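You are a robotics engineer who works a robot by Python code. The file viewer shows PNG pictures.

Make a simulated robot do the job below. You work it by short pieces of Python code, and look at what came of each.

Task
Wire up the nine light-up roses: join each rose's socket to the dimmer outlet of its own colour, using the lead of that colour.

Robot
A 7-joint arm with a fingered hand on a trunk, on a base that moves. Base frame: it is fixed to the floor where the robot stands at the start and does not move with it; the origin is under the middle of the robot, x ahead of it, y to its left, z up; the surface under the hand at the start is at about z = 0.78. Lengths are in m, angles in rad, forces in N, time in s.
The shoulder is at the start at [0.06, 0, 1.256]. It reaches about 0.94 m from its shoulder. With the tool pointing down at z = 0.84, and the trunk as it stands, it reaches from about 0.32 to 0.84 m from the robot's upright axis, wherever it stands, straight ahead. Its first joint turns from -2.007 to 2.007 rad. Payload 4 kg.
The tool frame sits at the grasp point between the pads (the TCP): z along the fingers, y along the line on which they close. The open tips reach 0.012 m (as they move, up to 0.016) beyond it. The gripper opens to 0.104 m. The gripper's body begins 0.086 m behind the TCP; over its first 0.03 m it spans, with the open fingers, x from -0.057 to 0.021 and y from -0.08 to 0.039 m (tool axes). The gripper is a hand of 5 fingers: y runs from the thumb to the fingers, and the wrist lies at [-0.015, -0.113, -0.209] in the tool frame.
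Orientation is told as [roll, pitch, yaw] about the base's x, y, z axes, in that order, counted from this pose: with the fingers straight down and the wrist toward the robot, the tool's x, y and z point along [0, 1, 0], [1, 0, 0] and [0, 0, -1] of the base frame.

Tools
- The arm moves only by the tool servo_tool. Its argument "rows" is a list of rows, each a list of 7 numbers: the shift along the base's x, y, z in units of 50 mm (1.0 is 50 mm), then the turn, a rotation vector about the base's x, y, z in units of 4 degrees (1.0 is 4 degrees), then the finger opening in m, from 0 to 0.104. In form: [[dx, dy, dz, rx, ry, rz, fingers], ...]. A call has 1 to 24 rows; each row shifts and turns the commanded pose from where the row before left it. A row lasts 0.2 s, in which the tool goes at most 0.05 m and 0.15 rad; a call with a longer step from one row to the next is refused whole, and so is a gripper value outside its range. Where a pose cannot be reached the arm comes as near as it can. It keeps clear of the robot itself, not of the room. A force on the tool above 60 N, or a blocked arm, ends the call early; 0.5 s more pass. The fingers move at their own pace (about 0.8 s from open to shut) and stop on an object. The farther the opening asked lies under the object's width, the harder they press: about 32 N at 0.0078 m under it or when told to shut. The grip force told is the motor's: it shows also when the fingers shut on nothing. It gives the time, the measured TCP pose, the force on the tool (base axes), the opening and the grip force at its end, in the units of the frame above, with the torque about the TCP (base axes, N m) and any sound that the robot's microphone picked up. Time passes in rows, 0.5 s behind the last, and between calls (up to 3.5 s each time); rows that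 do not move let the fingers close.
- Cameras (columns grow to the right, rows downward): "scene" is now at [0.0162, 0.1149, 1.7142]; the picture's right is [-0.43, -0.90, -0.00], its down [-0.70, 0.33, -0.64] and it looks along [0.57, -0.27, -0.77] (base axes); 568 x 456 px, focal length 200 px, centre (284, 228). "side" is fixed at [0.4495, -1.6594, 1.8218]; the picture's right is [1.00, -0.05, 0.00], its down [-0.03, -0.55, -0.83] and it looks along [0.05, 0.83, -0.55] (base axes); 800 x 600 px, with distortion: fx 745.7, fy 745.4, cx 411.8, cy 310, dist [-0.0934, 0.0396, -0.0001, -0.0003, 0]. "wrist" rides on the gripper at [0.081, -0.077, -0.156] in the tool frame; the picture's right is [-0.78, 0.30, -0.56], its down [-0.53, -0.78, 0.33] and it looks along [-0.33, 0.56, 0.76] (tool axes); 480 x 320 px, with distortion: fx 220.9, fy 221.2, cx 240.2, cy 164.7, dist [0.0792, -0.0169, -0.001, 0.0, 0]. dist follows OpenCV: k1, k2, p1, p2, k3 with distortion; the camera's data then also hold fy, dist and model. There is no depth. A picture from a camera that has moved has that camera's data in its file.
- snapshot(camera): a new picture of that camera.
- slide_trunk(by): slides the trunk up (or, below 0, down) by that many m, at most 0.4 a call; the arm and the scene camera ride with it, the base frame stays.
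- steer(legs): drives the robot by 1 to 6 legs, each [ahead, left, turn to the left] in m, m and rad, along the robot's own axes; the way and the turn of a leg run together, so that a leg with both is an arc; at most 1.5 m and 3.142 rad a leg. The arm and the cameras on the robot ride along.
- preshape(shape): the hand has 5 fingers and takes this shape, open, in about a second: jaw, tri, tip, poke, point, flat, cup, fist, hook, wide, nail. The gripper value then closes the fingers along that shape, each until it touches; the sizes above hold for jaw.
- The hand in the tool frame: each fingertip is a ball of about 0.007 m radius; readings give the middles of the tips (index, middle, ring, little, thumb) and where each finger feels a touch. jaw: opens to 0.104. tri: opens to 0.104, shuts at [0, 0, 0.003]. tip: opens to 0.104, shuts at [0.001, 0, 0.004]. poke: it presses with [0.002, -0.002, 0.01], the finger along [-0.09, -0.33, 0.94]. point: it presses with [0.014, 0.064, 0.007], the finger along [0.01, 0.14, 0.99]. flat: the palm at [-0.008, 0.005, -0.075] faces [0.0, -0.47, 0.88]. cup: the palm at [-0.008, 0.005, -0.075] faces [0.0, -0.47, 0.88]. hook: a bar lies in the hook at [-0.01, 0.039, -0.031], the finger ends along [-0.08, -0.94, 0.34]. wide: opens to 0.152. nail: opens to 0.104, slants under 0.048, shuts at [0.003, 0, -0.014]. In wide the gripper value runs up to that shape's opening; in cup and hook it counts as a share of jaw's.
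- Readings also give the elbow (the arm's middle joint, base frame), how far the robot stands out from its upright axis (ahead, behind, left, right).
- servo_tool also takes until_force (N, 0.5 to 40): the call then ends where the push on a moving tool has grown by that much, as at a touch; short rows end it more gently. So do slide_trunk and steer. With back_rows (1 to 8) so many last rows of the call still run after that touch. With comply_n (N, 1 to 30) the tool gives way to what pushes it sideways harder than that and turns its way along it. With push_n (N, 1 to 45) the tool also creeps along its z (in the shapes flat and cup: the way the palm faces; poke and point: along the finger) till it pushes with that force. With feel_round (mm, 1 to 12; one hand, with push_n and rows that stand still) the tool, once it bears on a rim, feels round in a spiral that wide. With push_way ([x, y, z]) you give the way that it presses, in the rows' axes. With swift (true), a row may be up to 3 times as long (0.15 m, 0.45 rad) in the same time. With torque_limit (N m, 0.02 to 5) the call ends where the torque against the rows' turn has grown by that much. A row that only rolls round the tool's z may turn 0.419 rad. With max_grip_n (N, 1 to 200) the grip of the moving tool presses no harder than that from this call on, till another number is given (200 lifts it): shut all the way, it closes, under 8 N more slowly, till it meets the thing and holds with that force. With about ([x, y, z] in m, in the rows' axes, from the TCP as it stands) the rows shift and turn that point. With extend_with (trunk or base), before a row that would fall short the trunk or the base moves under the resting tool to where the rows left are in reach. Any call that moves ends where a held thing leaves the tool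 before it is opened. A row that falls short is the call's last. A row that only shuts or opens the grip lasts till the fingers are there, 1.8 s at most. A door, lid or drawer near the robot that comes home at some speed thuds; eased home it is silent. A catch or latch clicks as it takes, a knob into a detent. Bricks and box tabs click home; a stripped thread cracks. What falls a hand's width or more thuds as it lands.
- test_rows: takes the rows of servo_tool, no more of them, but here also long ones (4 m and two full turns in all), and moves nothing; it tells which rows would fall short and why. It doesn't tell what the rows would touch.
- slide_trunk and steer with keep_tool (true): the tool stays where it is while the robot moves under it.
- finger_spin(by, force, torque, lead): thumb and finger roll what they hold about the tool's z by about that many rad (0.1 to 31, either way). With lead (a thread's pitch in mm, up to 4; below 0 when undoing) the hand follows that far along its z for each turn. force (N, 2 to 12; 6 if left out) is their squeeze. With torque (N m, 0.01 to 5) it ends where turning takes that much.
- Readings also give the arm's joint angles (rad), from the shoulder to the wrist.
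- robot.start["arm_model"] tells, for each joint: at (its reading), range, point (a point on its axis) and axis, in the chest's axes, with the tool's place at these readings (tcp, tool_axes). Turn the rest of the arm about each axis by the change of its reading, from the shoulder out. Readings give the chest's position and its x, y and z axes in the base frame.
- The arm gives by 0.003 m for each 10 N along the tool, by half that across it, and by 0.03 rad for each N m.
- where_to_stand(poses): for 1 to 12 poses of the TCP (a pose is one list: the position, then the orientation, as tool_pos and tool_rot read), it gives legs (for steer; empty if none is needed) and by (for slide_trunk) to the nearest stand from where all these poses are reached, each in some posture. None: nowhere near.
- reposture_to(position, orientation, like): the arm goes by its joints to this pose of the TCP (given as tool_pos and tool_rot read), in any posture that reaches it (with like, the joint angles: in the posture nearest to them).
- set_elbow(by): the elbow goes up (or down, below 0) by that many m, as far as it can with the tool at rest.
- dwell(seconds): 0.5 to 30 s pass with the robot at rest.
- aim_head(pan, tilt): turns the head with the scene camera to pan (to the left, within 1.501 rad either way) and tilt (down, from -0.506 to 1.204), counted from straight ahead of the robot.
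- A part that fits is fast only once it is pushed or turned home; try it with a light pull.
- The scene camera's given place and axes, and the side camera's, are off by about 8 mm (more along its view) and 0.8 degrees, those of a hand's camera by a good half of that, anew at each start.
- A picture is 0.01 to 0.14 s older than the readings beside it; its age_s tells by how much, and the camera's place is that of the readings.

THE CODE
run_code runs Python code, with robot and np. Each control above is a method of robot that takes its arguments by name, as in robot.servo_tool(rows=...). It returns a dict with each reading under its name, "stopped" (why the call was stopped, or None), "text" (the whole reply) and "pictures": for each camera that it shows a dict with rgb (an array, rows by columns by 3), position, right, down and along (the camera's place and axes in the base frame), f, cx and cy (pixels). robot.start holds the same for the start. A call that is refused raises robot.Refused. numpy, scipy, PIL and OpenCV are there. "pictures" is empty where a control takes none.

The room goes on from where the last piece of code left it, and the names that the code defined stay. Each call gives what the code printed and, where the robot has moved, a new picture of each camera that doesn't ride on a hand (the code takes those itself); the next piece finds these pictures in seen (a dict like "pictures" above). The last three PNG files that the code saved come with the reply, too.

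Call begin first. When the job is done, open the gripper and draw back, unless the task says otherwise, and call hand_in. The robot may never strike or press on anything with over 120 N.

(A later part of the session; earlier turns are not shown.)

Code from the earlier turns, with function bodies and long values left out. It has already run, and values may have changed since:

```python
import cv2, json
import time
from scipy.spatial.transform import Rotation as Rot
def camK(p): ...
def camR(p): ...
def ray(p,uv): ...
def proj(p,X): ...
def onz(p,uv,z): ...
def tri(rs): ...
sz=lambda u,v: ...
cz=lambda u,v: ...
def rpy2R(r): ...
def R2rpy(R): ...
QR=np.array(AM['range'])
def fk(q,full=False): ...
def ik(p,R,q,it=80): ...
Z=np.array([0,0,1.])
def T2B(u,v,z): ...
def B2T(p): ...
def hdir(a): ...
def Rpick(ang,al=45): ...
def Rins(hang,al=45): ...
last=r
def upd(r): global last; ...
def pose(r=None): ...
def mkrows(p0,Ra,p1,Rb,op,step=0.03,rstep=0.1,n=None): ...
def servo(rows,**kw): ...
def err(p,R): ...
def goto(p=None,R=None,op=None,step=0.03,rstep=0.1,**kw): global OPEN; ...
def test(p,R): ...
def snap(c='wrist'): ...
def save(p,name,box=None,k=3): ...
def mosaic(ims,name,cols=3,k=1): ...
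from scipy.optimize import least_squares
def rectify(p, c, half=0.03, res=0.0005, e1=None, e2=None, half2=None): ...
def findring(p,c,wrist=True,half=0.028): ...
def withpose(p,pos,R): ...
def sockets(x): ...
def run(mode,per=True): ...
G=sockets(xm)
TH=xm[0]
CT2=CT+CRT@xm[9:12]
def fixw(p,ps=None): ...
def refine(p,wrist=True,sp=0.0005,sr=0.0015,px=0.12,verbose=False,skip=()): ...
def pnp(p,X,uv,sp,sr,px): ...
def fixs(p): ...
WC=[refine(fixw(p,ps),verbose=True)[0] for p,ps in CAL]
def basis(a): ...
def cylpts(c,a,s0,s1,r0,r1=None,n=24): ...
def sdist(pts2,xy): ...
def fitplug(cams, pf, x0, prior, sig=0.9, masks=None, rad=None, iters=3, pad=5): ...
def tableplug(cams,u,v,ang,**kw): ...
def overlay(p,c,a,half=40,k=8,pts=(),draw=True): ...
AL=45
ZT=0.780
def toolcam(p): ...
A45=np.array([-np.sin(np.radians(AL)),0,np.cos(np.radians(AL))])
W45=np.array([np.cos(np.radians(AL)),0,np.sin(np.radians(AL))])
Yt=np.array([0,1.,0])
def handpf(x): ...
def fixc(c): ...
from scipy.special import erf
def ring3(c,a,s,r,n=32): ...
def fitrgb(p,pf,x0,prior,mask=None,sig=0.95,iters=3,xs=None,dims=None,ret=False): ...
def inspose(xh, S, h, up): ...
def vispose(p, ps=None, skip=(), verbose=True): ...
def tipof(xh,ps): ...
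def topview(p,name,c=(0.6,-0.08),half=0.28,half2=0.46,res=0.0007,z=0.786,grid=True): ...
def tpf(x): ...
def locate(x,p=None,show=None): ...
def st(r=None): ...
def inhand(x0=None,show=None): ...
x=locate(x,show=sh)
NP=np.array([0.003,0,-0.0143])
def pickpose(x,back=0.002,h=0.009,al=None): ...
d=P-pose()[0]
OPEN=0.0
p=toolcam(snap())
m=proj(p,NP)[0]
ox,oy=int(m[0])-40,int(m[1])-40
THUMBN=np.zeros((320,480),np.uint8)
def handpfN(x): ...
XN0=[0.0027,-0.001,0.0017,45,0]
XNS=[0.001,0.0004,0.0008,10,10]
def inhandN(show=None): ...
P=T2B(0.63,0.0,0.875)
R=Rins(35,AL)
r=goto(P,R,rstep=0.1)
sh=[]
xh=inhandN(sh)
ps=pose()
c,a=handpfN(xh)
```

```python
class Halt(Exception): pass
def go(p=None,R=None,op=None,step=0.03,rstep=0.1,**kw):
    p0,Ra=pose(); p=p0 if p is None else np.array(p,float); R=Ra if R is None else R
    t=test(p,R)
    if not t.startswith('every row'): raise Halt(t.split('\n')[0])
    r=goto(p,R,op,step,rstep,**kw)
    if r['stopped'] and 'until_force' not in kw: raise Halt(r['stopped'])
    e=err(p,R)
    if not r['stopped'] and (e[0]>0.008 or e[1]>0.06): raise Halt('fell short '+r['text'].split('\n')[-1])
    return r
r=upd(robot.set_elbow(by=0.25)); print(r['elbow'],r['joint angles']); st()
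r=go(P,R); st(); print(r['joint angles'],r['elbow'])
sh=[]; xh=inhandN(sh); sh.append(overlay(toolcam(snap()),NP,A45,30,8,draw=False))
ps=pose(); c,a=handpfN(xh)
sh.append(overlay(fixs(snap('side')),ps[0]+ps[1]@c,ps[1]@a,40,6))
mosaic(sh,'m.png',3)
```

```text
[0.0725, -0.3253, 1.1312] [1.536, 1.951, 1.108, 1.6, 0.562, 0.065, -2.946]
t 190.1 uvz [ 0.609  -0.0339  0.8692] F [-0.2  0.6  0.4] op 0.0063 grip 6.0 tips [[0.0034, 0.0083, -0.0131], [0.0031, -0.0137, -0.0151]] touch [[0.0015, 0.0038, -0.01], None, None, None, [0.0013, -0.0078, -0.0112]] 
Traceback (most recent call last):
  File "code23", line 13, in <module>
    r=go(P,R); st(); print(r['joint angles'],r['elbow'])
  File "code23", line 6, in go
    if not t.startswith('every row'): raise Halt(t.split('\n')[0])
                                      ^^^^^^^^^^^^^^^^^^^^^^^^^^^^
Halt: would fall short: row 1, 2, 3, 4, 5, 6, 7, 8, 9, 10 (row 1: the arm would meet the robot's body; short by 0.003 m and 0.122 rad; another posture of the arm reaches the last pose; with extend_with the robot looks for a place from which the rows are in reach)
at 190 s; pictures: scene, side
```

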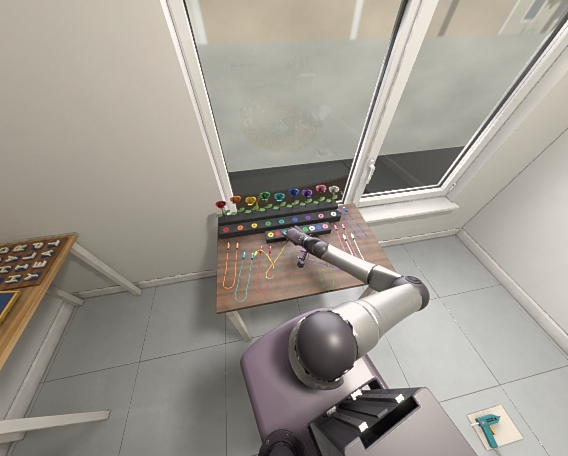

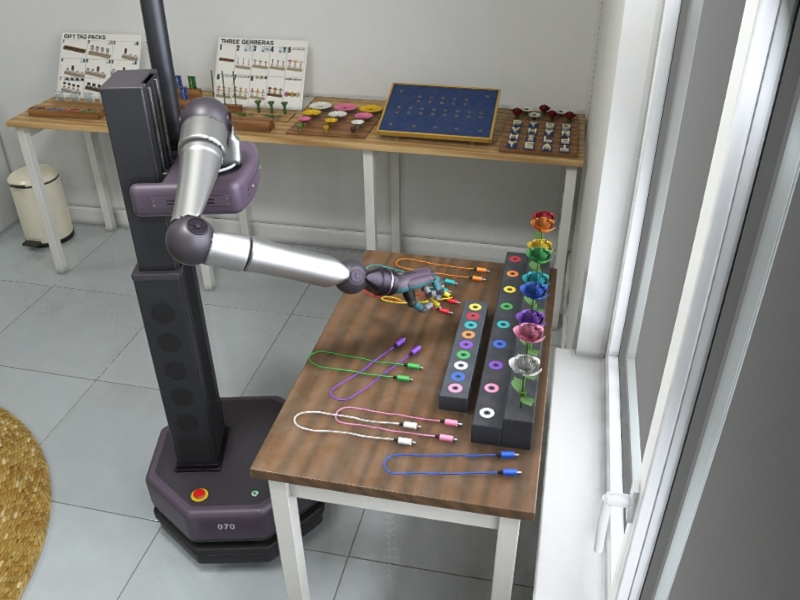

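```python
def chestT(r=None):
    r=r or last; return np.array(r['chest position']),np.array(r['chest axes']).T
def ik2(p,R,q,ez=None,it=60):
    # chest frame; ez: wanted elbow height over the shoulder
    q=np.array(q,float)
    for k in range(it):
        pp,RR,pts,axs=fk(q,True)
        e=np.r_[p-pp,0.3*Rot.from_matrix(R@RR.T).as_rotvec()]
        J=np.vstack([np.cross(axs,pp-pts).T,0.3*axs.T]); Ji=J.T@np.linalg.inv(J@J.T+1e-5*np.eye(6))
        dq=Ji@e
        if ez is not None and k<it-5:
            n=np.linalg.svd(J)[2][-1]; Je=np.cross(axs,pts[3]-pts)[:,2]*(np.arange(7)<3); g=Je@n
            dq=dq+n*np.clip(g*(ez-pts[3,2])/(g*g+1e-3),-0.2,0.2)
        dq*=min(1,0.3/max(1e-9,np.abs(dq).max())); q=np.clip(q+dq,QR[:,0],QR[:,1])
        if np.abs(dq).max()<1e-4: break
    return q,np.linalg.norm(e)
def wrap(a): return (a+np.pi)%(2*np.pi)-np.pi
cp,cR=chestT(); print(fk(last['joint angles'])[0]+cp,last['tool_pos'])
for nm,Pq,Rq in [('pick',T2B(0.59,0.0,0.79),Rpick(0,42)),('pick up',T2B(0.59,0.0,0.87),Rpick(0,42)),('ins90',T2B(0.69,0.05,0.83),Rins(90,42)),('ins60',T2B(0.69,0.05,0.83),Rins(60,42)),('ins35',T2B(0.69,0.05,0.83),Rins(35,42)),('now',*pose())]:
    for ez in (0.12,0.03,-0.05):
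        q,e=ik2(Pq-cp,Rq,[1.0,1.4,0.6,1.5,-1.5,-0.3,0],ez); print(nm,ez,q.round(2),round(e,4),fk(q,True)[2][3].round(2))
```

```text
[ 0.5815 -0.1864  0.8707] [0.5806, -0.1868, 0.8692]
pick 0.12 [ 0.64  1.5   0.07  1.48 -1.27 -0.88 -0.91] 0.0 [ 0.34 -0.21  0.03]
pick 0.03 [ 0.58  1.5   0.    1.48 -1.22 -0.94 -0.89] 0.0 [ 0.35 -0.19  0.03]
pick -0.05 [ 1.16  1.72  0.7   1.48 -1.96 -0.32 -0.87] 0.0 [ 0.2  -0.32 -0.05]
pick up 0.12 [ 0.58  1.27  0.    1.66 -1.25 -0.93 -0.84] 0.0 [ 0.34 -0.18  0.1 ]
pick up 0.03 [ 1.16  1.49  0.7   1.66 -1.79 -0.32 -0.89] 0.0 [ 0.2  -0.32  0.03]
pick up -0.05 [ 1.34  1.68  0.93  1.66 -2.86 -0.11 -0.04] 0.0024 [ 0.14 -0.34 -0.04]
ins90 0.12 [ 0.47  1.53 -0.02  1.07 -1.41 -0.74  1.67] 0.0 [ 0.37 -0.16  0.01]
ins90 0.03 [ 0.48  1.53  0.    1.07 -1.43 -0.72  1.67] 0.0 [ 0.37 -0.16  0.01]
ins90 -0.05 [ 0.91  1.72  0.8   1.07 -2.64 -0.3   2.1 ] 0.0 [ 0.27 -0.27 -0.05]
ins60 0.12 [ 0.36  1.44  0.03  1.38 -0.4  -0.62  1.11] 0.0 [ 0.38 -0.12  0.05]
ins60 0.03 [ 0.61  1.49  0.36  1.38 -0.35 -0.53  0.68] 0.0 [ 0.34 -0.2   0.03]
ins60 -0.05 [ 0.94  1.72  0.85  1.38 -0.06 -0.44 -0.19] 0.0 [ 0.26 -0.28 -0.05]
ins35 0.12 [ 0.2   1.43  0.04  1.44  0.42 -0.68  0.8 ] 0.0 [ 0.4  -0.07  0.05]
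ins35 0.03 [ 0.47  1.49  0.4   1.44  0.38 -0.8   0.41] 0.0 [ 0.37 -0.16  0.03]
ins35 -0.05 [ 0.79  1.72  0.85  1.44  0.25 -0.92 -0.08] 0.0 [ 0.3  -0.24 -0.05]
now 0.12 [ 0.61  1.37 -0.05  1.6  -0.98 -1.14 -0.17] 0.0 [ 0.34 -0.2   0.07]
now 0.03 [ 1.11  1.49  0.53  1.6  -1.32 -0.68 -0.43] 0.0 [ 0.22 -0.31  0.03]
now -0.05 [ 1.38  1.72  0.87  1.6  -1.6  -0.33 -0.51] 0.0 [ 0.13 -0.34 -0.05]
at 190 s; pictures: none, as the robot has not moved
```

```python
def jpath(qa,qb,n=12):
    cp,cR=chestT(); return [(cp+cR@fk(q)[0],cR@fk(q)[1]) for q in np.linspace(qa,qb,n)]
def solve(P,R,q=None,ez=0.12):
    cp,cR=chestT(); return ik2(cR.T@(P-cp),cR.T@R,[0.6,1.4,0.1,1.5,-1.0,-0.8,0] if q is None else q,ez)
pp,RR=pose(); Pn=pp+Z*0.04
q,e=solve(Pn,RR,ez=0.0); print(q,e)
pa=jpath(last['joint angles'],q); print(np.array([B2T(a) for a,b in pa]).round(3).T)
if min(a[2] for a,b in pa)>0.86 and max(B2T(a)[0] for a,b in pa)<0.68:
    r=upd(robot.reposture_to(position=list(Pn),orientation=list(R2rpy(RR)),like=list(q))); print(r['stopped'],r['joint angles'],r['elbow']); st()
    r=upd(robot.set_elbow(by=0.1)); print(r['joint angles'],r['elbow'])
    r=go(P,R); st(); print(r['joint angles'],r['elbow'])
    sh=[]; xh=inhandN(sh); sh.append(overlay(toolcam(snap()),NP,A45,30,8,draw=False))
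    ps=pose(); c,a=handpfN(xh)
    sh.append(overlay(fixs(snap('side')),ps[0]+ps[1]@c,ps[1]@a,40,6))
    mosaic(sh,'m.png',3)
```

```text
[ 1.3514  1.5725  0.843   1.6797 -1.4617 -0.3671 -0.5312] 3.2621175617532895e-08
[[ 0.609  0.603  0.598  0.596  0.597  0.599  0.603  0.608  0.611  0.614  0.613  0.609]
 [-0.033 -0.036 -0.041 -0.049 -0.056 -0.062 -0.066 -0.067 -0.065 -0.058 -0.047 -0.034]
 [ 0.87   0.86   0.853  0.849  0.848  0.851  0.857  0.865  0.876  0.887  0.899  0.909]]
at 190 s; pictures: none, as the robot has not moved
```

```python
r=go(pose()[0]+Z*0.04)
pp,RR=pose(); Pn=pp+Z*0.01
q,e=solve(Pn,RR,ez=0.02); print(q,e)
pa=jpath(last['joint angles'],q); print(np.array([B2T(a) for a,b in pa]).round(3).T)
if min(a[2] for a,b in pa)>0.86 and max(B2T(a)[0] for a,b in pa)<0.68:
    r=upd(robot.reposture_to(position=list(Pn),orientation=list(R2rpy(RR)),like=list(q))); print(r['stopped'],r['joint angles'],r['elbow']); st()
    r=upd(robot.set_elbow(by=0.1)); print(r['joint angles'],r['elbow'])
    r=go(P,R); st(); print(r['joint angles'],r['elbow'])
    sh=[]; xh=inhandN(sh); sh.append(overlay(toolcam(snap()),NP,A45,30,8,draw=False))
    ps=pose(); c,a=handpfN(xh)
    sh.append(overlay(fixs(snap('side')),ps[0]+ps[1]@c,ps[1]@a,40,6))
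    mosaic(sh,'m.png',3)
```

```text
[ 1.3185  1.5153  0.8083  1.6927 -1.4156 -0.4067 -0.5158] 8.767474313959545e-09
[[ 0.61   0.604  0.601  0.599  0.6    0.603  0.607  0.611  0.615  0.617  0.615  0.611]
 [-0.033 -0.036 -0.042 -0.05  -0.057 -0.063 -0.067 -0.067 -0.064 -0.057 -0.047 -0.034]
 [ 0.909  0.896  0.885  0.879  0.876  0.876  0.88   0.886  0.894  0.902  0.911  0.918]]
None [1.307, 1.576, 0.794, 1.649, -1.438, -0.419, -0.534] [0.1521, -0.3372, 1.2831]
t 194.8 uvz [ 0.61   -0.034   0.9184] F [ 0.  -0.8 -0.2] op 0.0063 grip 6.3 tips [[0.0034, 0.0083, -0.0131], [0.0026, -0.013, -0.0149]] touch [[0.0025, 0.0043, -0.0097], None, None, None, [0.0013, -0.0078, -0.0099]] 
[0.775, 1.302, 0.145, 1.648, -1.087, -0.993, -0.25] [0.3009, -0.2361, 1.379]
t 200.7 uvz [ 0.63   -0.0003  0.8741] F [1.2 0.  0.3] op 0.0057 grip 6.7 tips [[0.0034, 0.0083, -0.0131], [0.0024, -0.0129, -0.0153]] touch [[0.0031, 0.0036, -0.0095], None, None, None, [0.0018, -0.0078, -0.0101]] 
[0.902, 1.574, 0.674, 1.688, 0.091, -0.963, 0.19] [0.2779, -0.2751, 1.2854]
in hand [ 0.0036 -0.0004  0.0071 49.959  -8.5872] 19.0
at 201 s; pictures: scene, side, m.png
```

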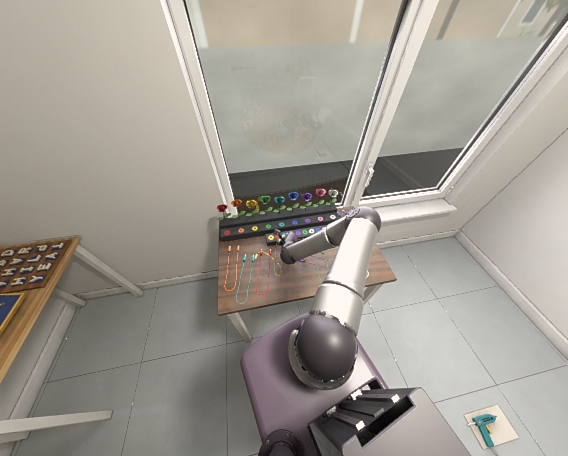

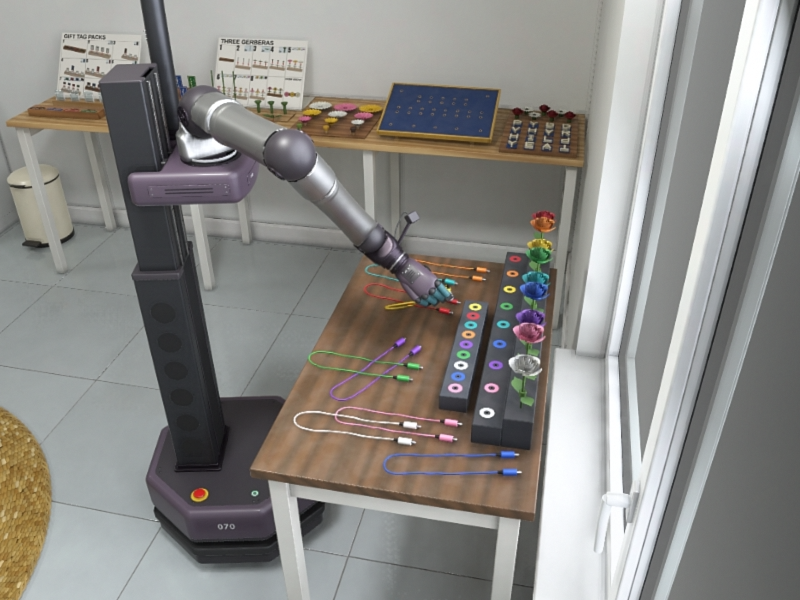

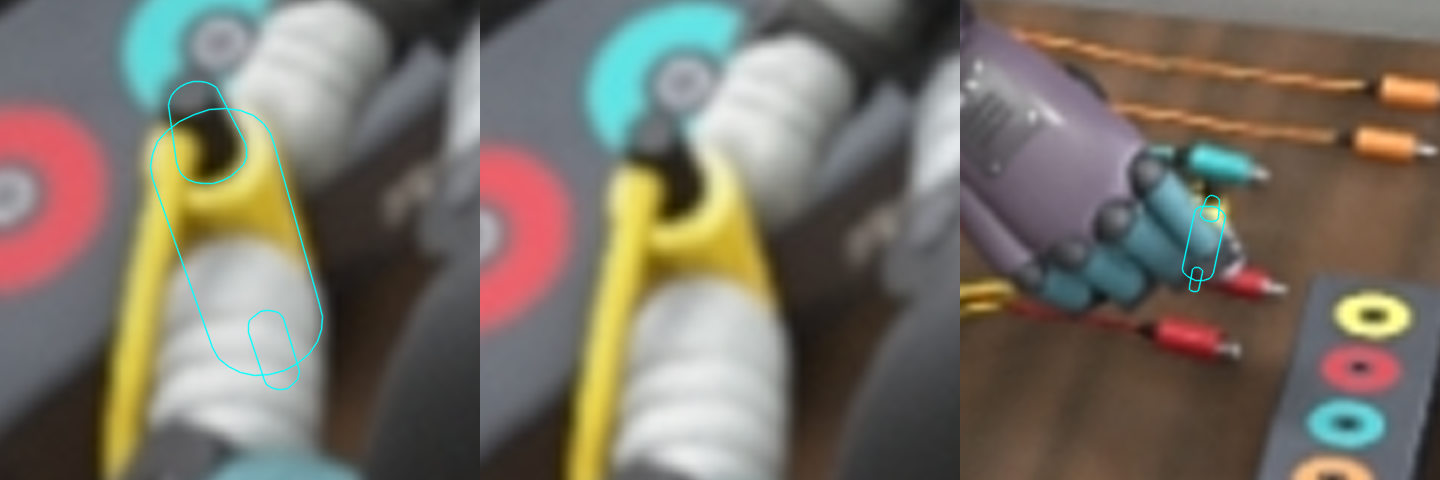

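```python
handpfT=handpf
def handpf(x):
    a=np.radians(x[3]); b=np.radians(x[4]); ax=np.array([-np.sin(a)*np.cos(b),np.sin(b),np.cos(a)*np.cos(b)])
    return NP+W45*x[0]+Yt*x[1]+ax*x[2],ax
handpfN=handpf
xh=np.array([0.0026,-0.0014,0.003,46,0])
S=G[('d','yellow')]; H=35
P,R=inspose(xh,S,H,0.03); go(P,R)
P,R=inspose(xh,S,H,0.005); r=go(P,R,step=0.01); st()
p=fixw(snap()); vp=vispose(p); print('tip-socket mm, by readings',B2T(tipof(xh,pose())-S)*1000,'by rings',B2T(tipof(xh,vp)-S)*1000)
d=S-(tipof(xh,vp)+tipof(xh,pose()))/2; d[2]=0
r=servo([list(np.r_[d/0.05,0,0,0,0.0])]+[[0,0,-0.02,0,0,0,0.0]]*15,until_force=2.5); st()
print('tip-socket',B2T(tipof(xh,pose())-S)*1000); print(r['text'].split('\n')[-1])
p5=fixw(snap()); c,a=handpf(xh); ps=pose()
mosaic([overlay(toolcam(p),c,a,40,6),overlay(toolcam(p5),c,a,40,6),overlay(fixs(snap('side')),ps[0]+ps[1]@c,ps[1]@a,30,8)],'m.png',3)
```

```text
t 203.1 uvz [0.6918 0.0514 0.8413] F [-0.7 -0.3 -0.4] op 0.0057 grip 6.4 tips [[0.0034, 0.0083, -0.0131], [0.0024, -0.0129, -0.0153]] touch [[0.0034, 0.0039, -0.0098], None, None, None, [0.0021, -0.0081, -0.0099]] 
12 rings [ 0.9 -0.5  0.   0.1  0.2 -0.1] rms px 0.058
tip-socket mm, by readings [-1.7725  0.2991  6.5036] by rings [-0.9008  0.3597  6.7243]
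STOPPED: stopped in row 14: the held thing left the tool; the commanded pose is now the measured one
t 206.2 uvz [0.6937 0.0521 0.831 ] F [-0.4 -0.3 -1.2] op 0.0 grip 6.0 tips [[0.0036, 0.0044, -0.0137], [0.0015, -0.0069, -0.0135]] touch None 
tip-socket [ 0.1119  0.9984 -3.7964]
stopped in row 14: the held thing left the tool; the commanded pose is now the measured one
at 206 s; pictures: scene, side, m.png
```

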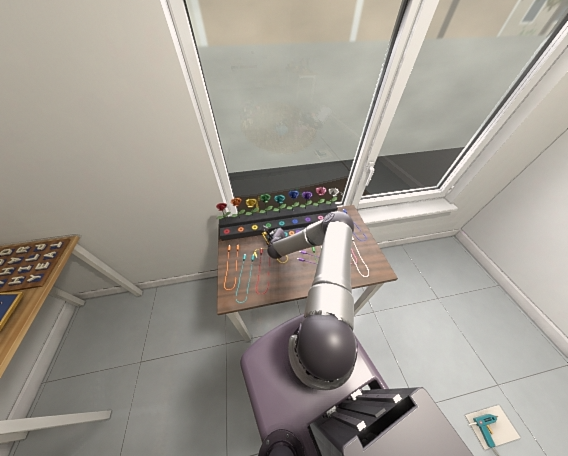

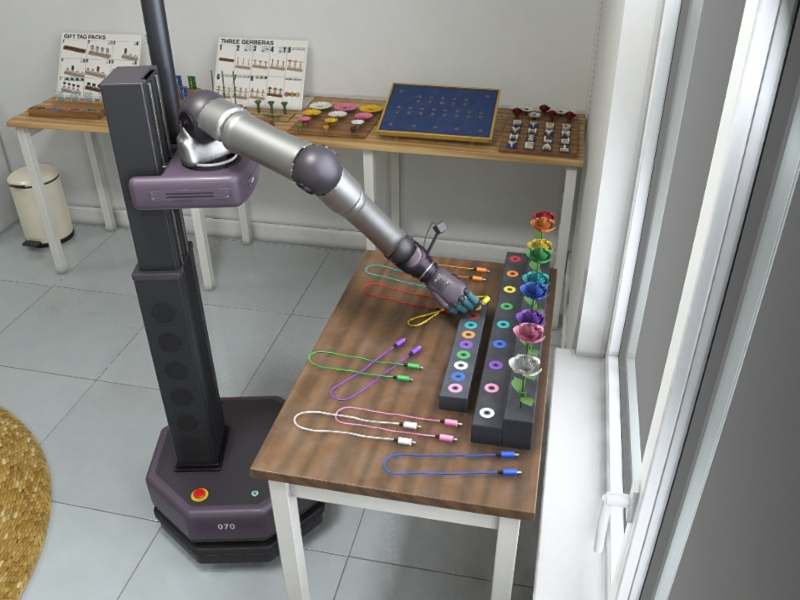

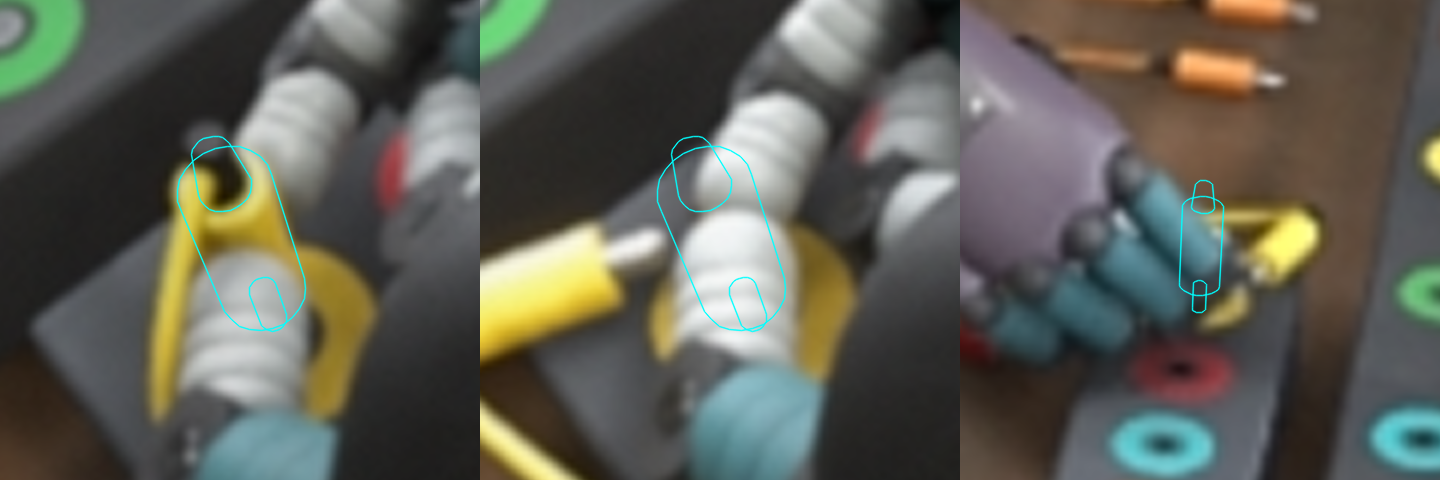

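```python
r=go(pose()[0]+Z*0.015,op=0.04)
ps=pose(); pc=fixw(snap())
r=go(pose()[0]+Z*0.06)
r=go(T2B(0.62,0.03,0.90),Rins(90,25))
p=fixw(snap()); p,n=refine(p,verbose=True); save(p,'w.png',k=2.5); print(r['joint angles'])
mosaic([rectify(pc,G[n],0.022,0.0001)[0] for n in [('d','yellow'),('r','green'),('r','yellow')]],'m.png',3)
```

```text
4 rings [-0.1 -0.5  0.8 -0.2 -1.1 -0.3] rms px 0.065
[0.951, 1.356, 0.679, 1.569, -0.302, -0.087, -0.197]
at 211 s; pictures: scene, side, w.png, m.png
```

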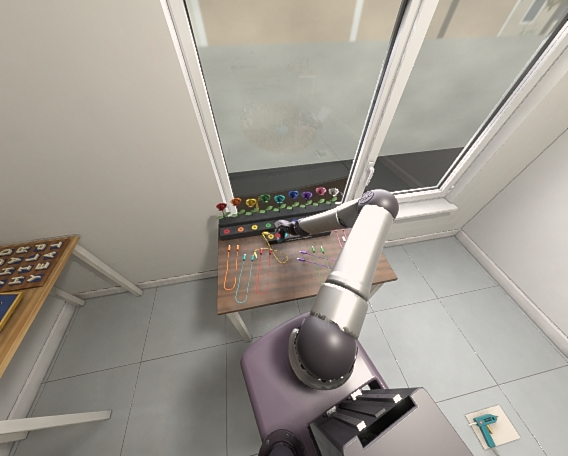

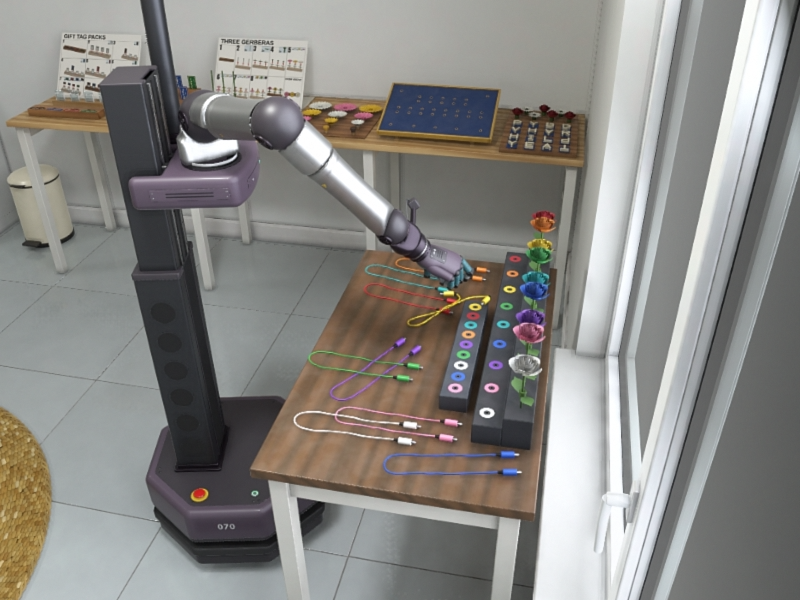

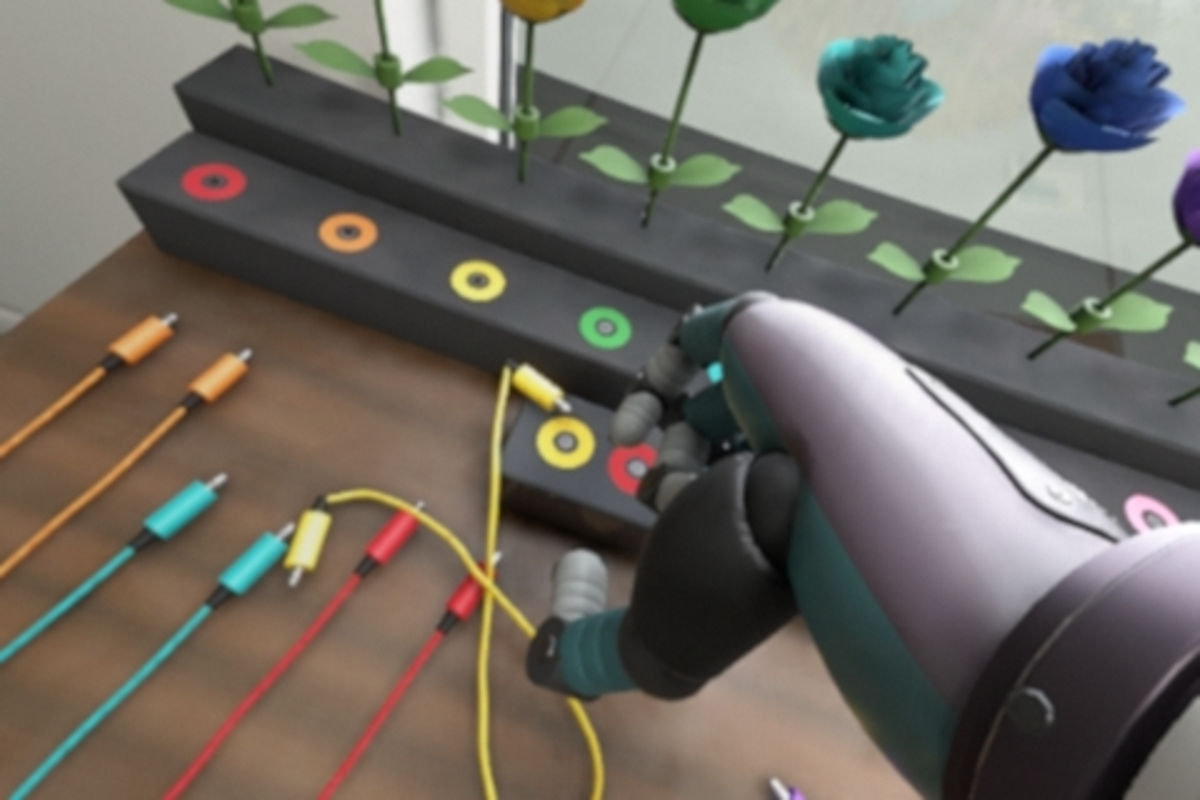

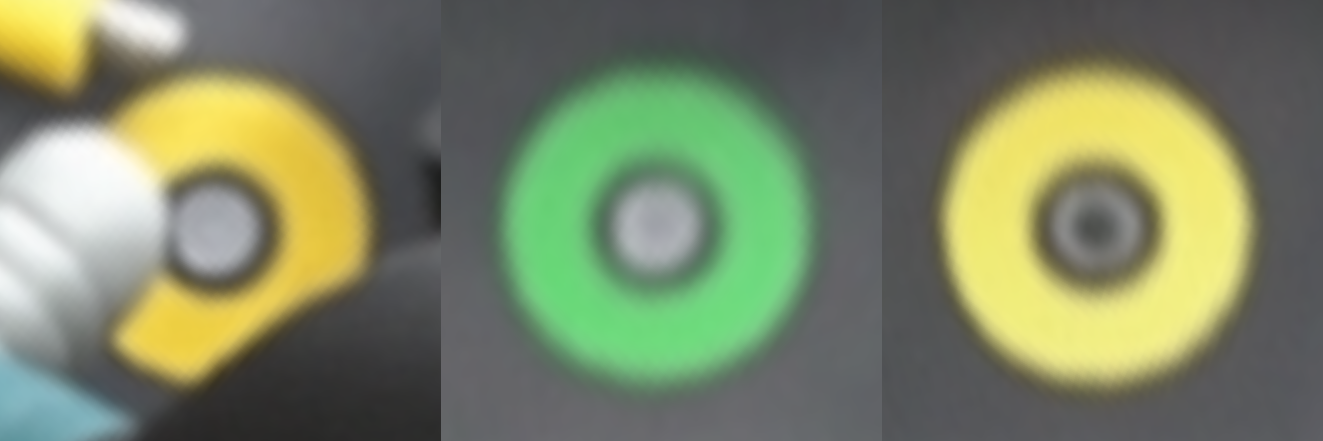

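```python
views=[p]
for P,R in [(T2B(0.66,0.10,0.87),Rins(100,15)),(T2B(0.66,0.16,0.87),Rins(45,25)),(T2B(0.67,0.12,0.88),Rins(0,20))]:
    r=go(P,R,op=0.047); q,n=refine(fixw(snap()),verbose=True); views.append(q)
mosaic(views,'m.png',2,k=1.5)
```

```text
3 rings [ 0.3 -0.1 -0.   0.2 -0.6 -1.8] rms px 0.039
13 rings [ 0.5  0.5 -0.2 -0.8  0.6 -0.2] rms px 0.056
14 rings [ 1.5 -0.1 -0.1 -0.9  0.3  0.3] rms px 0.077
at 218 s; pictures: scene, side, m.png
```

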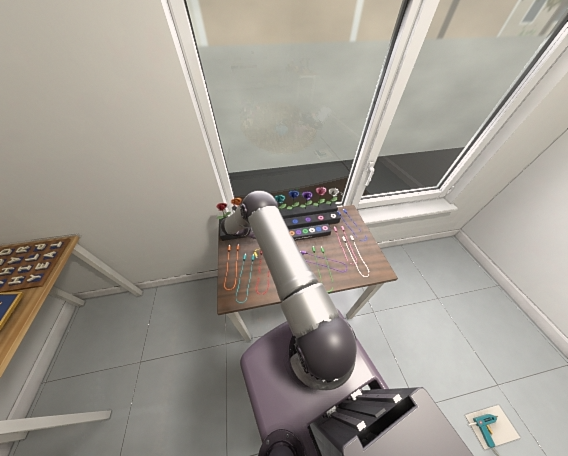

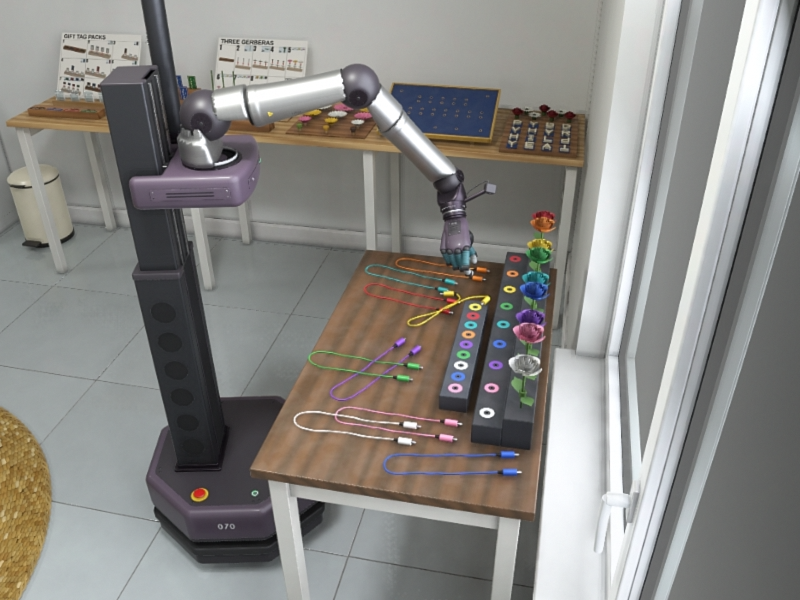

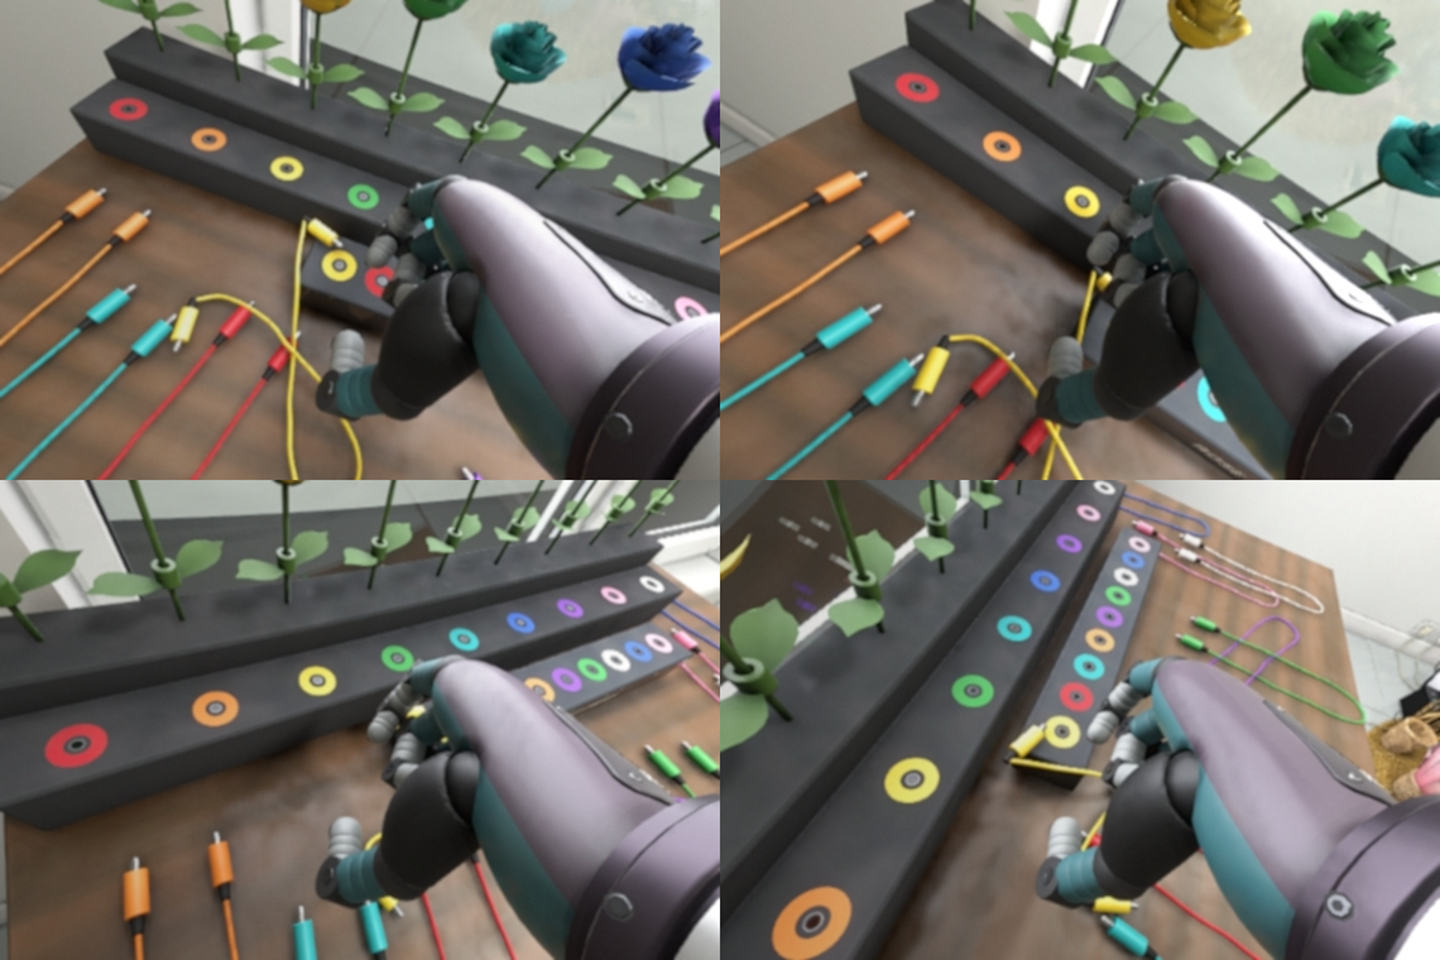

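```python
DIMS=np.array([0.0062,0.014,0.0034,0.0026,0.009,0.002,0.009])  # body r, half length, boot r0, r1, length, pin r, length
def fitm(cams,pf,x0,prior,masks=None,sig=0.95,iters=3,xs=None,dims=None,cable=True,extra=None,noise=25,g0=3.5):
    x0=np.array(x0,float); x=x0.copy() if xs is None else np.array(xs,float); prior=np.array(prior,float)
    masks=masks or [None]*len(cams); sigs=sig if hasattr(sig,'__len__') else [sig]*len(cams)
    D=lambda x:DIMS if dims is None else dims(x)
    def parts(x):
        c,a=pf(x); pr,ph,rb0,rb1,lb,rp,lp=D(x)
        return c,a,[np.vstack([cylpts(c,a,ph,ph+lp-rp*0.7,rp,n=12),ring3(c,a,ph+lp,rp*0.45,8)]),cylpts(c,a,-ph,ph,pr,n=32),cylpts(c,a,-ph-lb,-ph,rb1,rb0,n=16)]
    for it in range(iters):
        c,a,PP=parts(x); data=[]
        for p,mask,sg in zip(cams,masks,sigs):
            H,W_=p['rgb'].shape[:2]; P2=[proj(p,q) for q in PP]; al=np.vstack(P2)
            lo=np.maximum(al.min(0)-10,0).astype(int); hi=np.minimum(al.max(0)+10,[W_-1,H-1]).astype(int)
            xx,yy=np.meshgrid(np.arange(lo[0],hi[0]+1),np.arange(lo[1],hi[1]+1)); xy=np.c_[xx.ravel(),yy.ravel()].astype(float)
            crop=np.ascontiguousarray(p['rgb'][lo[1]:hi[1]+1,lo[0]:hi[0]+1])
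            sd=np.min([sdist(q,xy) for q in P2],0); ph,lb=D(x)[1],D(x)[4]
            sc=sdist(proj(p,cylpts(c,a,-ph-lb-0.02,-ph-lb-0.004,0.003)),xy) if cable else np.full(len(xy),99.)
            mk=np.zeros(len(xy),bool) if mask is None else mask[yy.ravel(),xx.ravel()].astype(bool)
            g=(g0 if it==0 else 2.4)*sg
            bg=cv2.inpaint(crop,((sd<g)|(sc<2)|mk).reshape(xx.shape).astype(np.uint8),2,cv2.INPAINT_TELEA).reshape(-1,3).astype(float)
            use=(sd<g+0.5)&~mk&(sc>0.5)
            data.append((p,sg,crop.reshape(-1,3).astype(float)[use],bg[use],xy[use]))
        def model(x):
            c,a,PP=parts(x); pr,ph,rb0,rb1,lb,rp,lp=D(x); out=[]
            for p,sg,I,B,q in data:
                soft=lambda X:0.5*(1-erf(sdist(proj(p,X),q)/sg/1.414))
                pin,body,boot=[soft(X) for X in PP]; cab=soft(cylpts(c,a,-ph-lb-0.01,-ph-lb,0.002,n=8))*cable
                rear=(p['position']-c)@a<0
                face=np.minimum(soft(ring3(c,a,-ph if rear else ph,pr)),body)
                e=proj(p,np.array([c-a*ph,c+a*ph])); d=(e[1]-e[0])/np.linalg.norm(e[1]-e[0]); rpx=pr*p['f']/np.linalg.norm(c-p['position'])
                t=np.clip((q-e[0])@np.array([-d[1],d[0]])/rpx,-1,1)
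                if rear: k=(1-boot)*(1-cab); bo=boot*(1-cab); ca=cab; pi=pin*(1-body)
                else: k=1-pin; pi=pin; bo=boot*(1-body); ca=cab*(1-boot)*(1-body)
                side=(body-face)*k; A=np.c_[side,side*t,side*t*t,face*k,bo,ca,pi]
                wb=np.clip(1-side-face*k-bo-ca-pi,0,1)
                Y=I-wb[:,None]*B; wt=1/np.sqrt(1+2*wb); Aw=A*wt[:,None]**2
                lam=np.array([.01,.1,.1,.01,.5,.01,.3]); C0_=np.zeros((7,3)); C0_[4]=35; C0_[6]=210
                C=np.linalg.solve(Aw.T@A+np.diag(lam),Aw.T@Y+lam[:,None]*C0_)
                out.append(((Y-A@C)*wt[:,None]).ravel())
            return np.concatenate(out)
        s=least_squares(lambda x:np.r_[model(x)/noise,(x-x0)/prior,[] if extra is None else extra(x)],x,x_scale=prior,loss='soft_l1',max_nfev=25); x=s.x
    return x,round(float(np.sqrt(np.mean(model(x)**2))),1)
def ax3(ang,dip): return hdir(ang)*np.cos(np.radians(dip))-Z*np.sin(np.radians(dip))
def pf5(x): return T2B(*x[:3]),ax3(x[3],x[4])
t0=time.time()
for x0,cams in [([0.67,0.24,0.7862,-3,0],[views[0],views[1],views[2],WC[5],WC[6],WC[7]]),([0.675,0.289,0.7862,-3,0],[views[0],views[1],views[2],WC[5],WC[6]]),([0.60,0.209,0.7862,-12,0],[views[0],views[1],WC[5],WC[7]])]:
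    print(fitm(cams,pf5,x0+list(DIMS),[.003,.003,.003,5,3]+[.001]*7,dims=lambda x:x[5:]))
print(time.time()-t0)
pin=tri([ray(views[0],(568/2.5,408/2.5)),ray(views[3],((1047-720)/1.5,(724-480)/1.5))]); rear=tri([ray(views[0],(512/2.5,364/2.5)),ray(views[3],((1008-720)/1.5,(762-480)/1.5))])
print(B2T(pin[0]),pin[1],B2T(rear[0]),rear[1],np.linalg.norm(pin[0]-rear[0]))
a=(pin[0]-rear[0]); a/=np.linalg.norm(a); c=(pin[0]+rear[0])/2; at=B2T(a)
s_=fixs(snap('side'))
xb,e=fitm([views[0],views[3],s_],pf5,list(B2T(c))+[np.degrees(np.arctan2(at[1],at[0])),np.degrees(np.arcsin(-at[2]))],[.004]*3+[15,15],cable=False,sig=[.95,.95,.7]); print(xb,e)
mosaic([overlay(v_,*pf5(xb),24,10) for v_ in (views[0],views[3],s_)],'m.png',3)
```

```text
(array([ 0.6695,  0.2417,  0.7873, -7.0401, -0.9044,  0.0058,  0.0132,  0.0039,  0.0036,  0.0099,  0.0014,  0.0089]), 5.0)
(array([ 0.6751,  0.2892,  0.7874, -7.0851, -0.9112,  0.0058,  0.0133,  0.0043,  0.0036,  0.0097,  0.0013,  0.0088]), 5.5)
(array([  0.5999,   0.2093,   0.7875, -13.13  ,   2.2097,   0.0058,   0.0131,   0.0052,   0.0029,   0.0099,   0.0014,   0.0093]), 5.8)
29.105835914611816
[0.7014 0.0539 0.8302] [np.float64(0.0007384226493428005), np.float64(0.0007384226493427914)] [0.7173 0.0932 0.8257] [np.float64(0.002364912568739118), np.float64(0.002364912568739299)] 0.042643189362889376
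[   0.7102    0.0732    0.8269 -110.1133   -1.9103] 13.1
at 218 s; pictures: m.png
```

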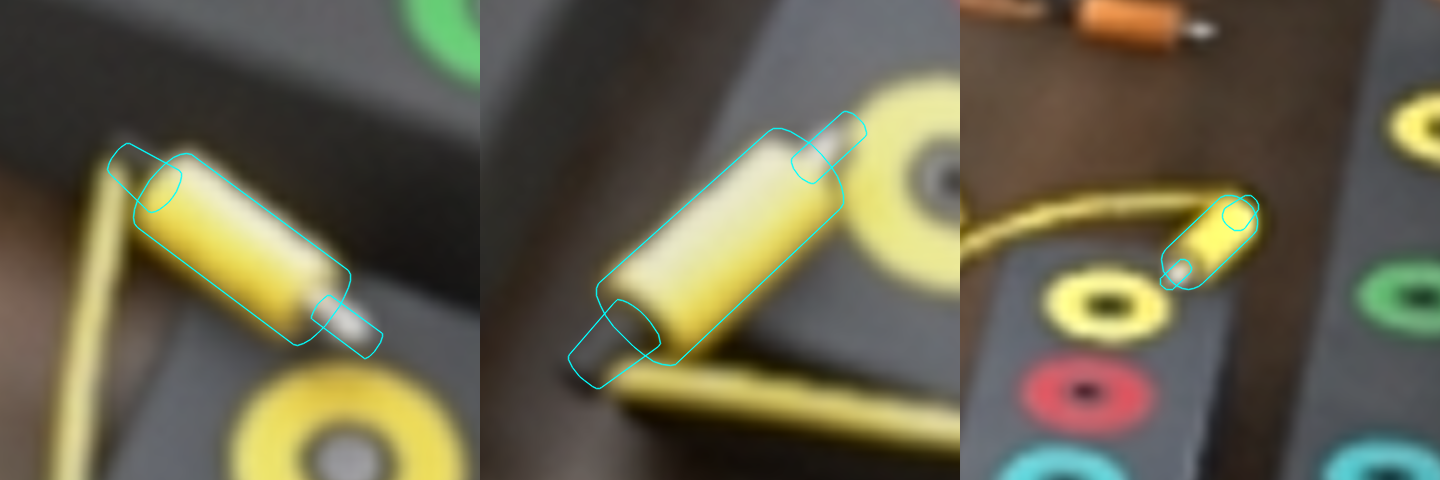

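```python
DIMS=np.array([0.006,0.0132,0.0038,0.003,0.010,0.0016,0.009]); PR,PH,RB0,RB1,LB,RP,LP=DIMS; ZT=0.7810
def basepose():
    x,y,h=last['robot x, y, heading']; return B2T(np.array([x,y,0]))[:2],h-TH
def drive(u,v,hd=0.0,**kw):
    x,y,h=last['robot x, y, heading']; d=T2B(u,v,0)[:2]-[x,y]; dh=wrap(TH+np.radians(hd)-h)
    c,s=np.cos(h),np.sin(h); legs=[[c*d[0]+s*d[1],-s*d[0]+c*d[1],0.0]]
    if abs(dh)>0.02: legs.append([0.0,0.0,float(dh)])
    r=upd(robot.steer(legs=[list(map(float,l)) for l in legs],**kw)); print('base',basepose(),r['stopped']); return r
r=go(T2B(0.52,0.12,0.97),Rins(30,25))
r=drive(0.08,0.0); st(); print(r['stands out'],r['joint angles'])
r=go(T2B(0.64,0.10,0.92),Rins(10,25))
p,n=refine(fixw(snap()),verbose=True,sp=0.005,sr=0.01)
p,n=refine(fixw(snap()),verbose=True)
mosaic([rectify(views[3],T2B(0.69,0.07,0.8208),0.06,0.0002)[0],rectify(p,T2B(0.69,0.07,0.8208),0.06,0.0002)[0]],'m.png',2)
```

```text
base (array([0.0763, 0.0031]), np.float64(0.00565878646254403)) None
t 221.7 uvz [ 0.6162 -0.0112  0.9694] F [ 0.3 -0.   0.2] op 0.0452 grip 0.1 tips [[0.0011, 0.0302, -0.0138], [0.0009, -0.0313, -0.014]] touch None 
[0.55, 0.276, 0.276, 0.276] [-0.061, 0.871, 0.148, 2.03, 1.227, -0.745, 0.265]
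pose error [0.0034 0.0061]
16 rings [ 1.9 -0.2  0.1 -1.9  1.6 -1.3] rms px 0.055
16 rings [ 1.2 -0.2  0.  -2.  -0.3 -0.9] rms px 0.062
at 223 s; pictures: scene, side, m.png
```

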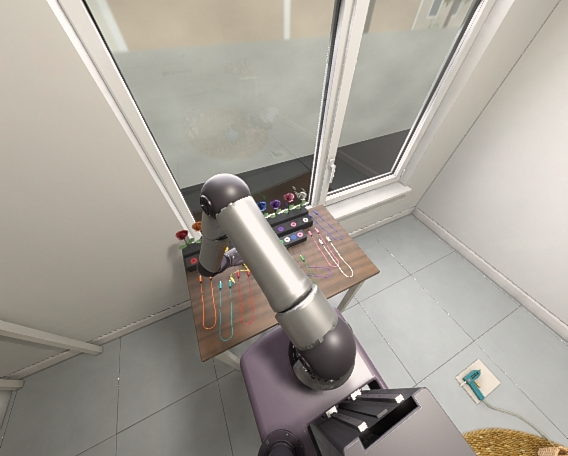

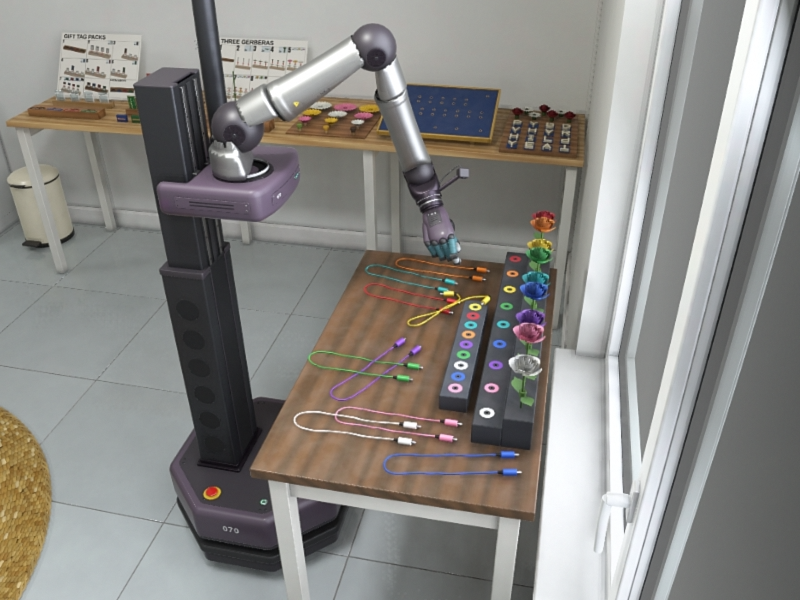

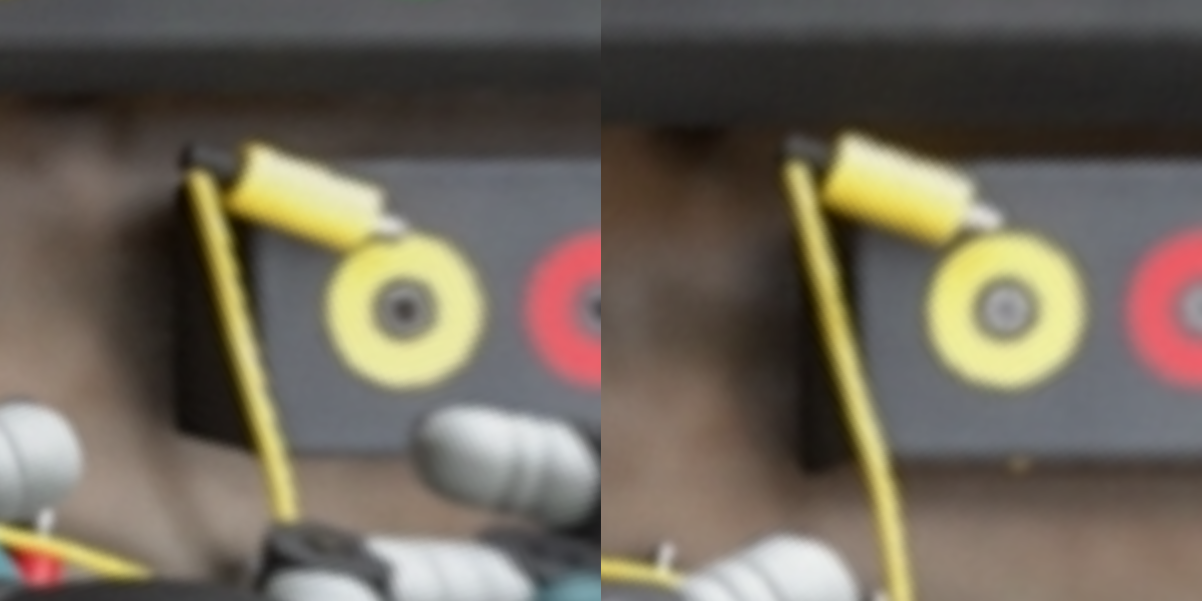

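```python
print(CT2)
TP=np.array([0.0002,0,0.0035])
upd(robot.preshape(shape='tip')); OPEN=0.022
def grasppose(c,a,al,back=0.002,lift=0.002,roll=0):
    dn=-Z-a*(a@-Z); dn/=np.linalg.norm(dn); dn=Rot.from_rotvec(a*np.radians(roll)).apply(dn); t=np.radians(al)
    z=np.cos(t)*a+np.sin(t)*dn; x=-np.sin(t)*a+np.cos(t)*dn; R=np.array([x,np.cross(z,x),z]).T
    return c-a*back-dn*lift-R@TP,R
c,a=pf5(list(xb[:4])+[0]); P,R=grasppose(c,a,65,back=0.0,lift=0.003)
print(solve(P,R,last['joint angles']))
r=go(T2B(0.68,0.09,0.91),R,op=0.022); print(r['joint angles'])
r=go(P+Z*0.035,R); p,n=refine(fixw(snap()),verbose=True)
xb2,e=fitm([p,views[0],views[3]],pf5,xb,[.002]*3+[10,3],cable=False,masks=[None]*3); print(xb2,e)
ps=pose()
mosaic([overlay(p,*pf5(xb),50,5),overlay(fixs(snap('side')),*pf5(xb),50,5)],'m.png',3)
```

```text
[ 0.0758 -0.0776 -0.1579]
(array([-0.3771,  1.3586, -0.0436,  1.2491,  1.8621, -0.702 , -1.4664]), np.float64(1.5140892010574257e-05))
pose error [0.0036 0.0062]
[-0.211, 1.168, 0.288, 1.454, 1.63, -0.948, -1.41]
2 rings [-0.1 -0.1  0.1 -0.5  0.1  0.1] rms px 0.019
[   0.7105    0.0739    0.827  -108.9686    0.2803] 12.4
at 229 s; pictures: scene, side, m.png
```

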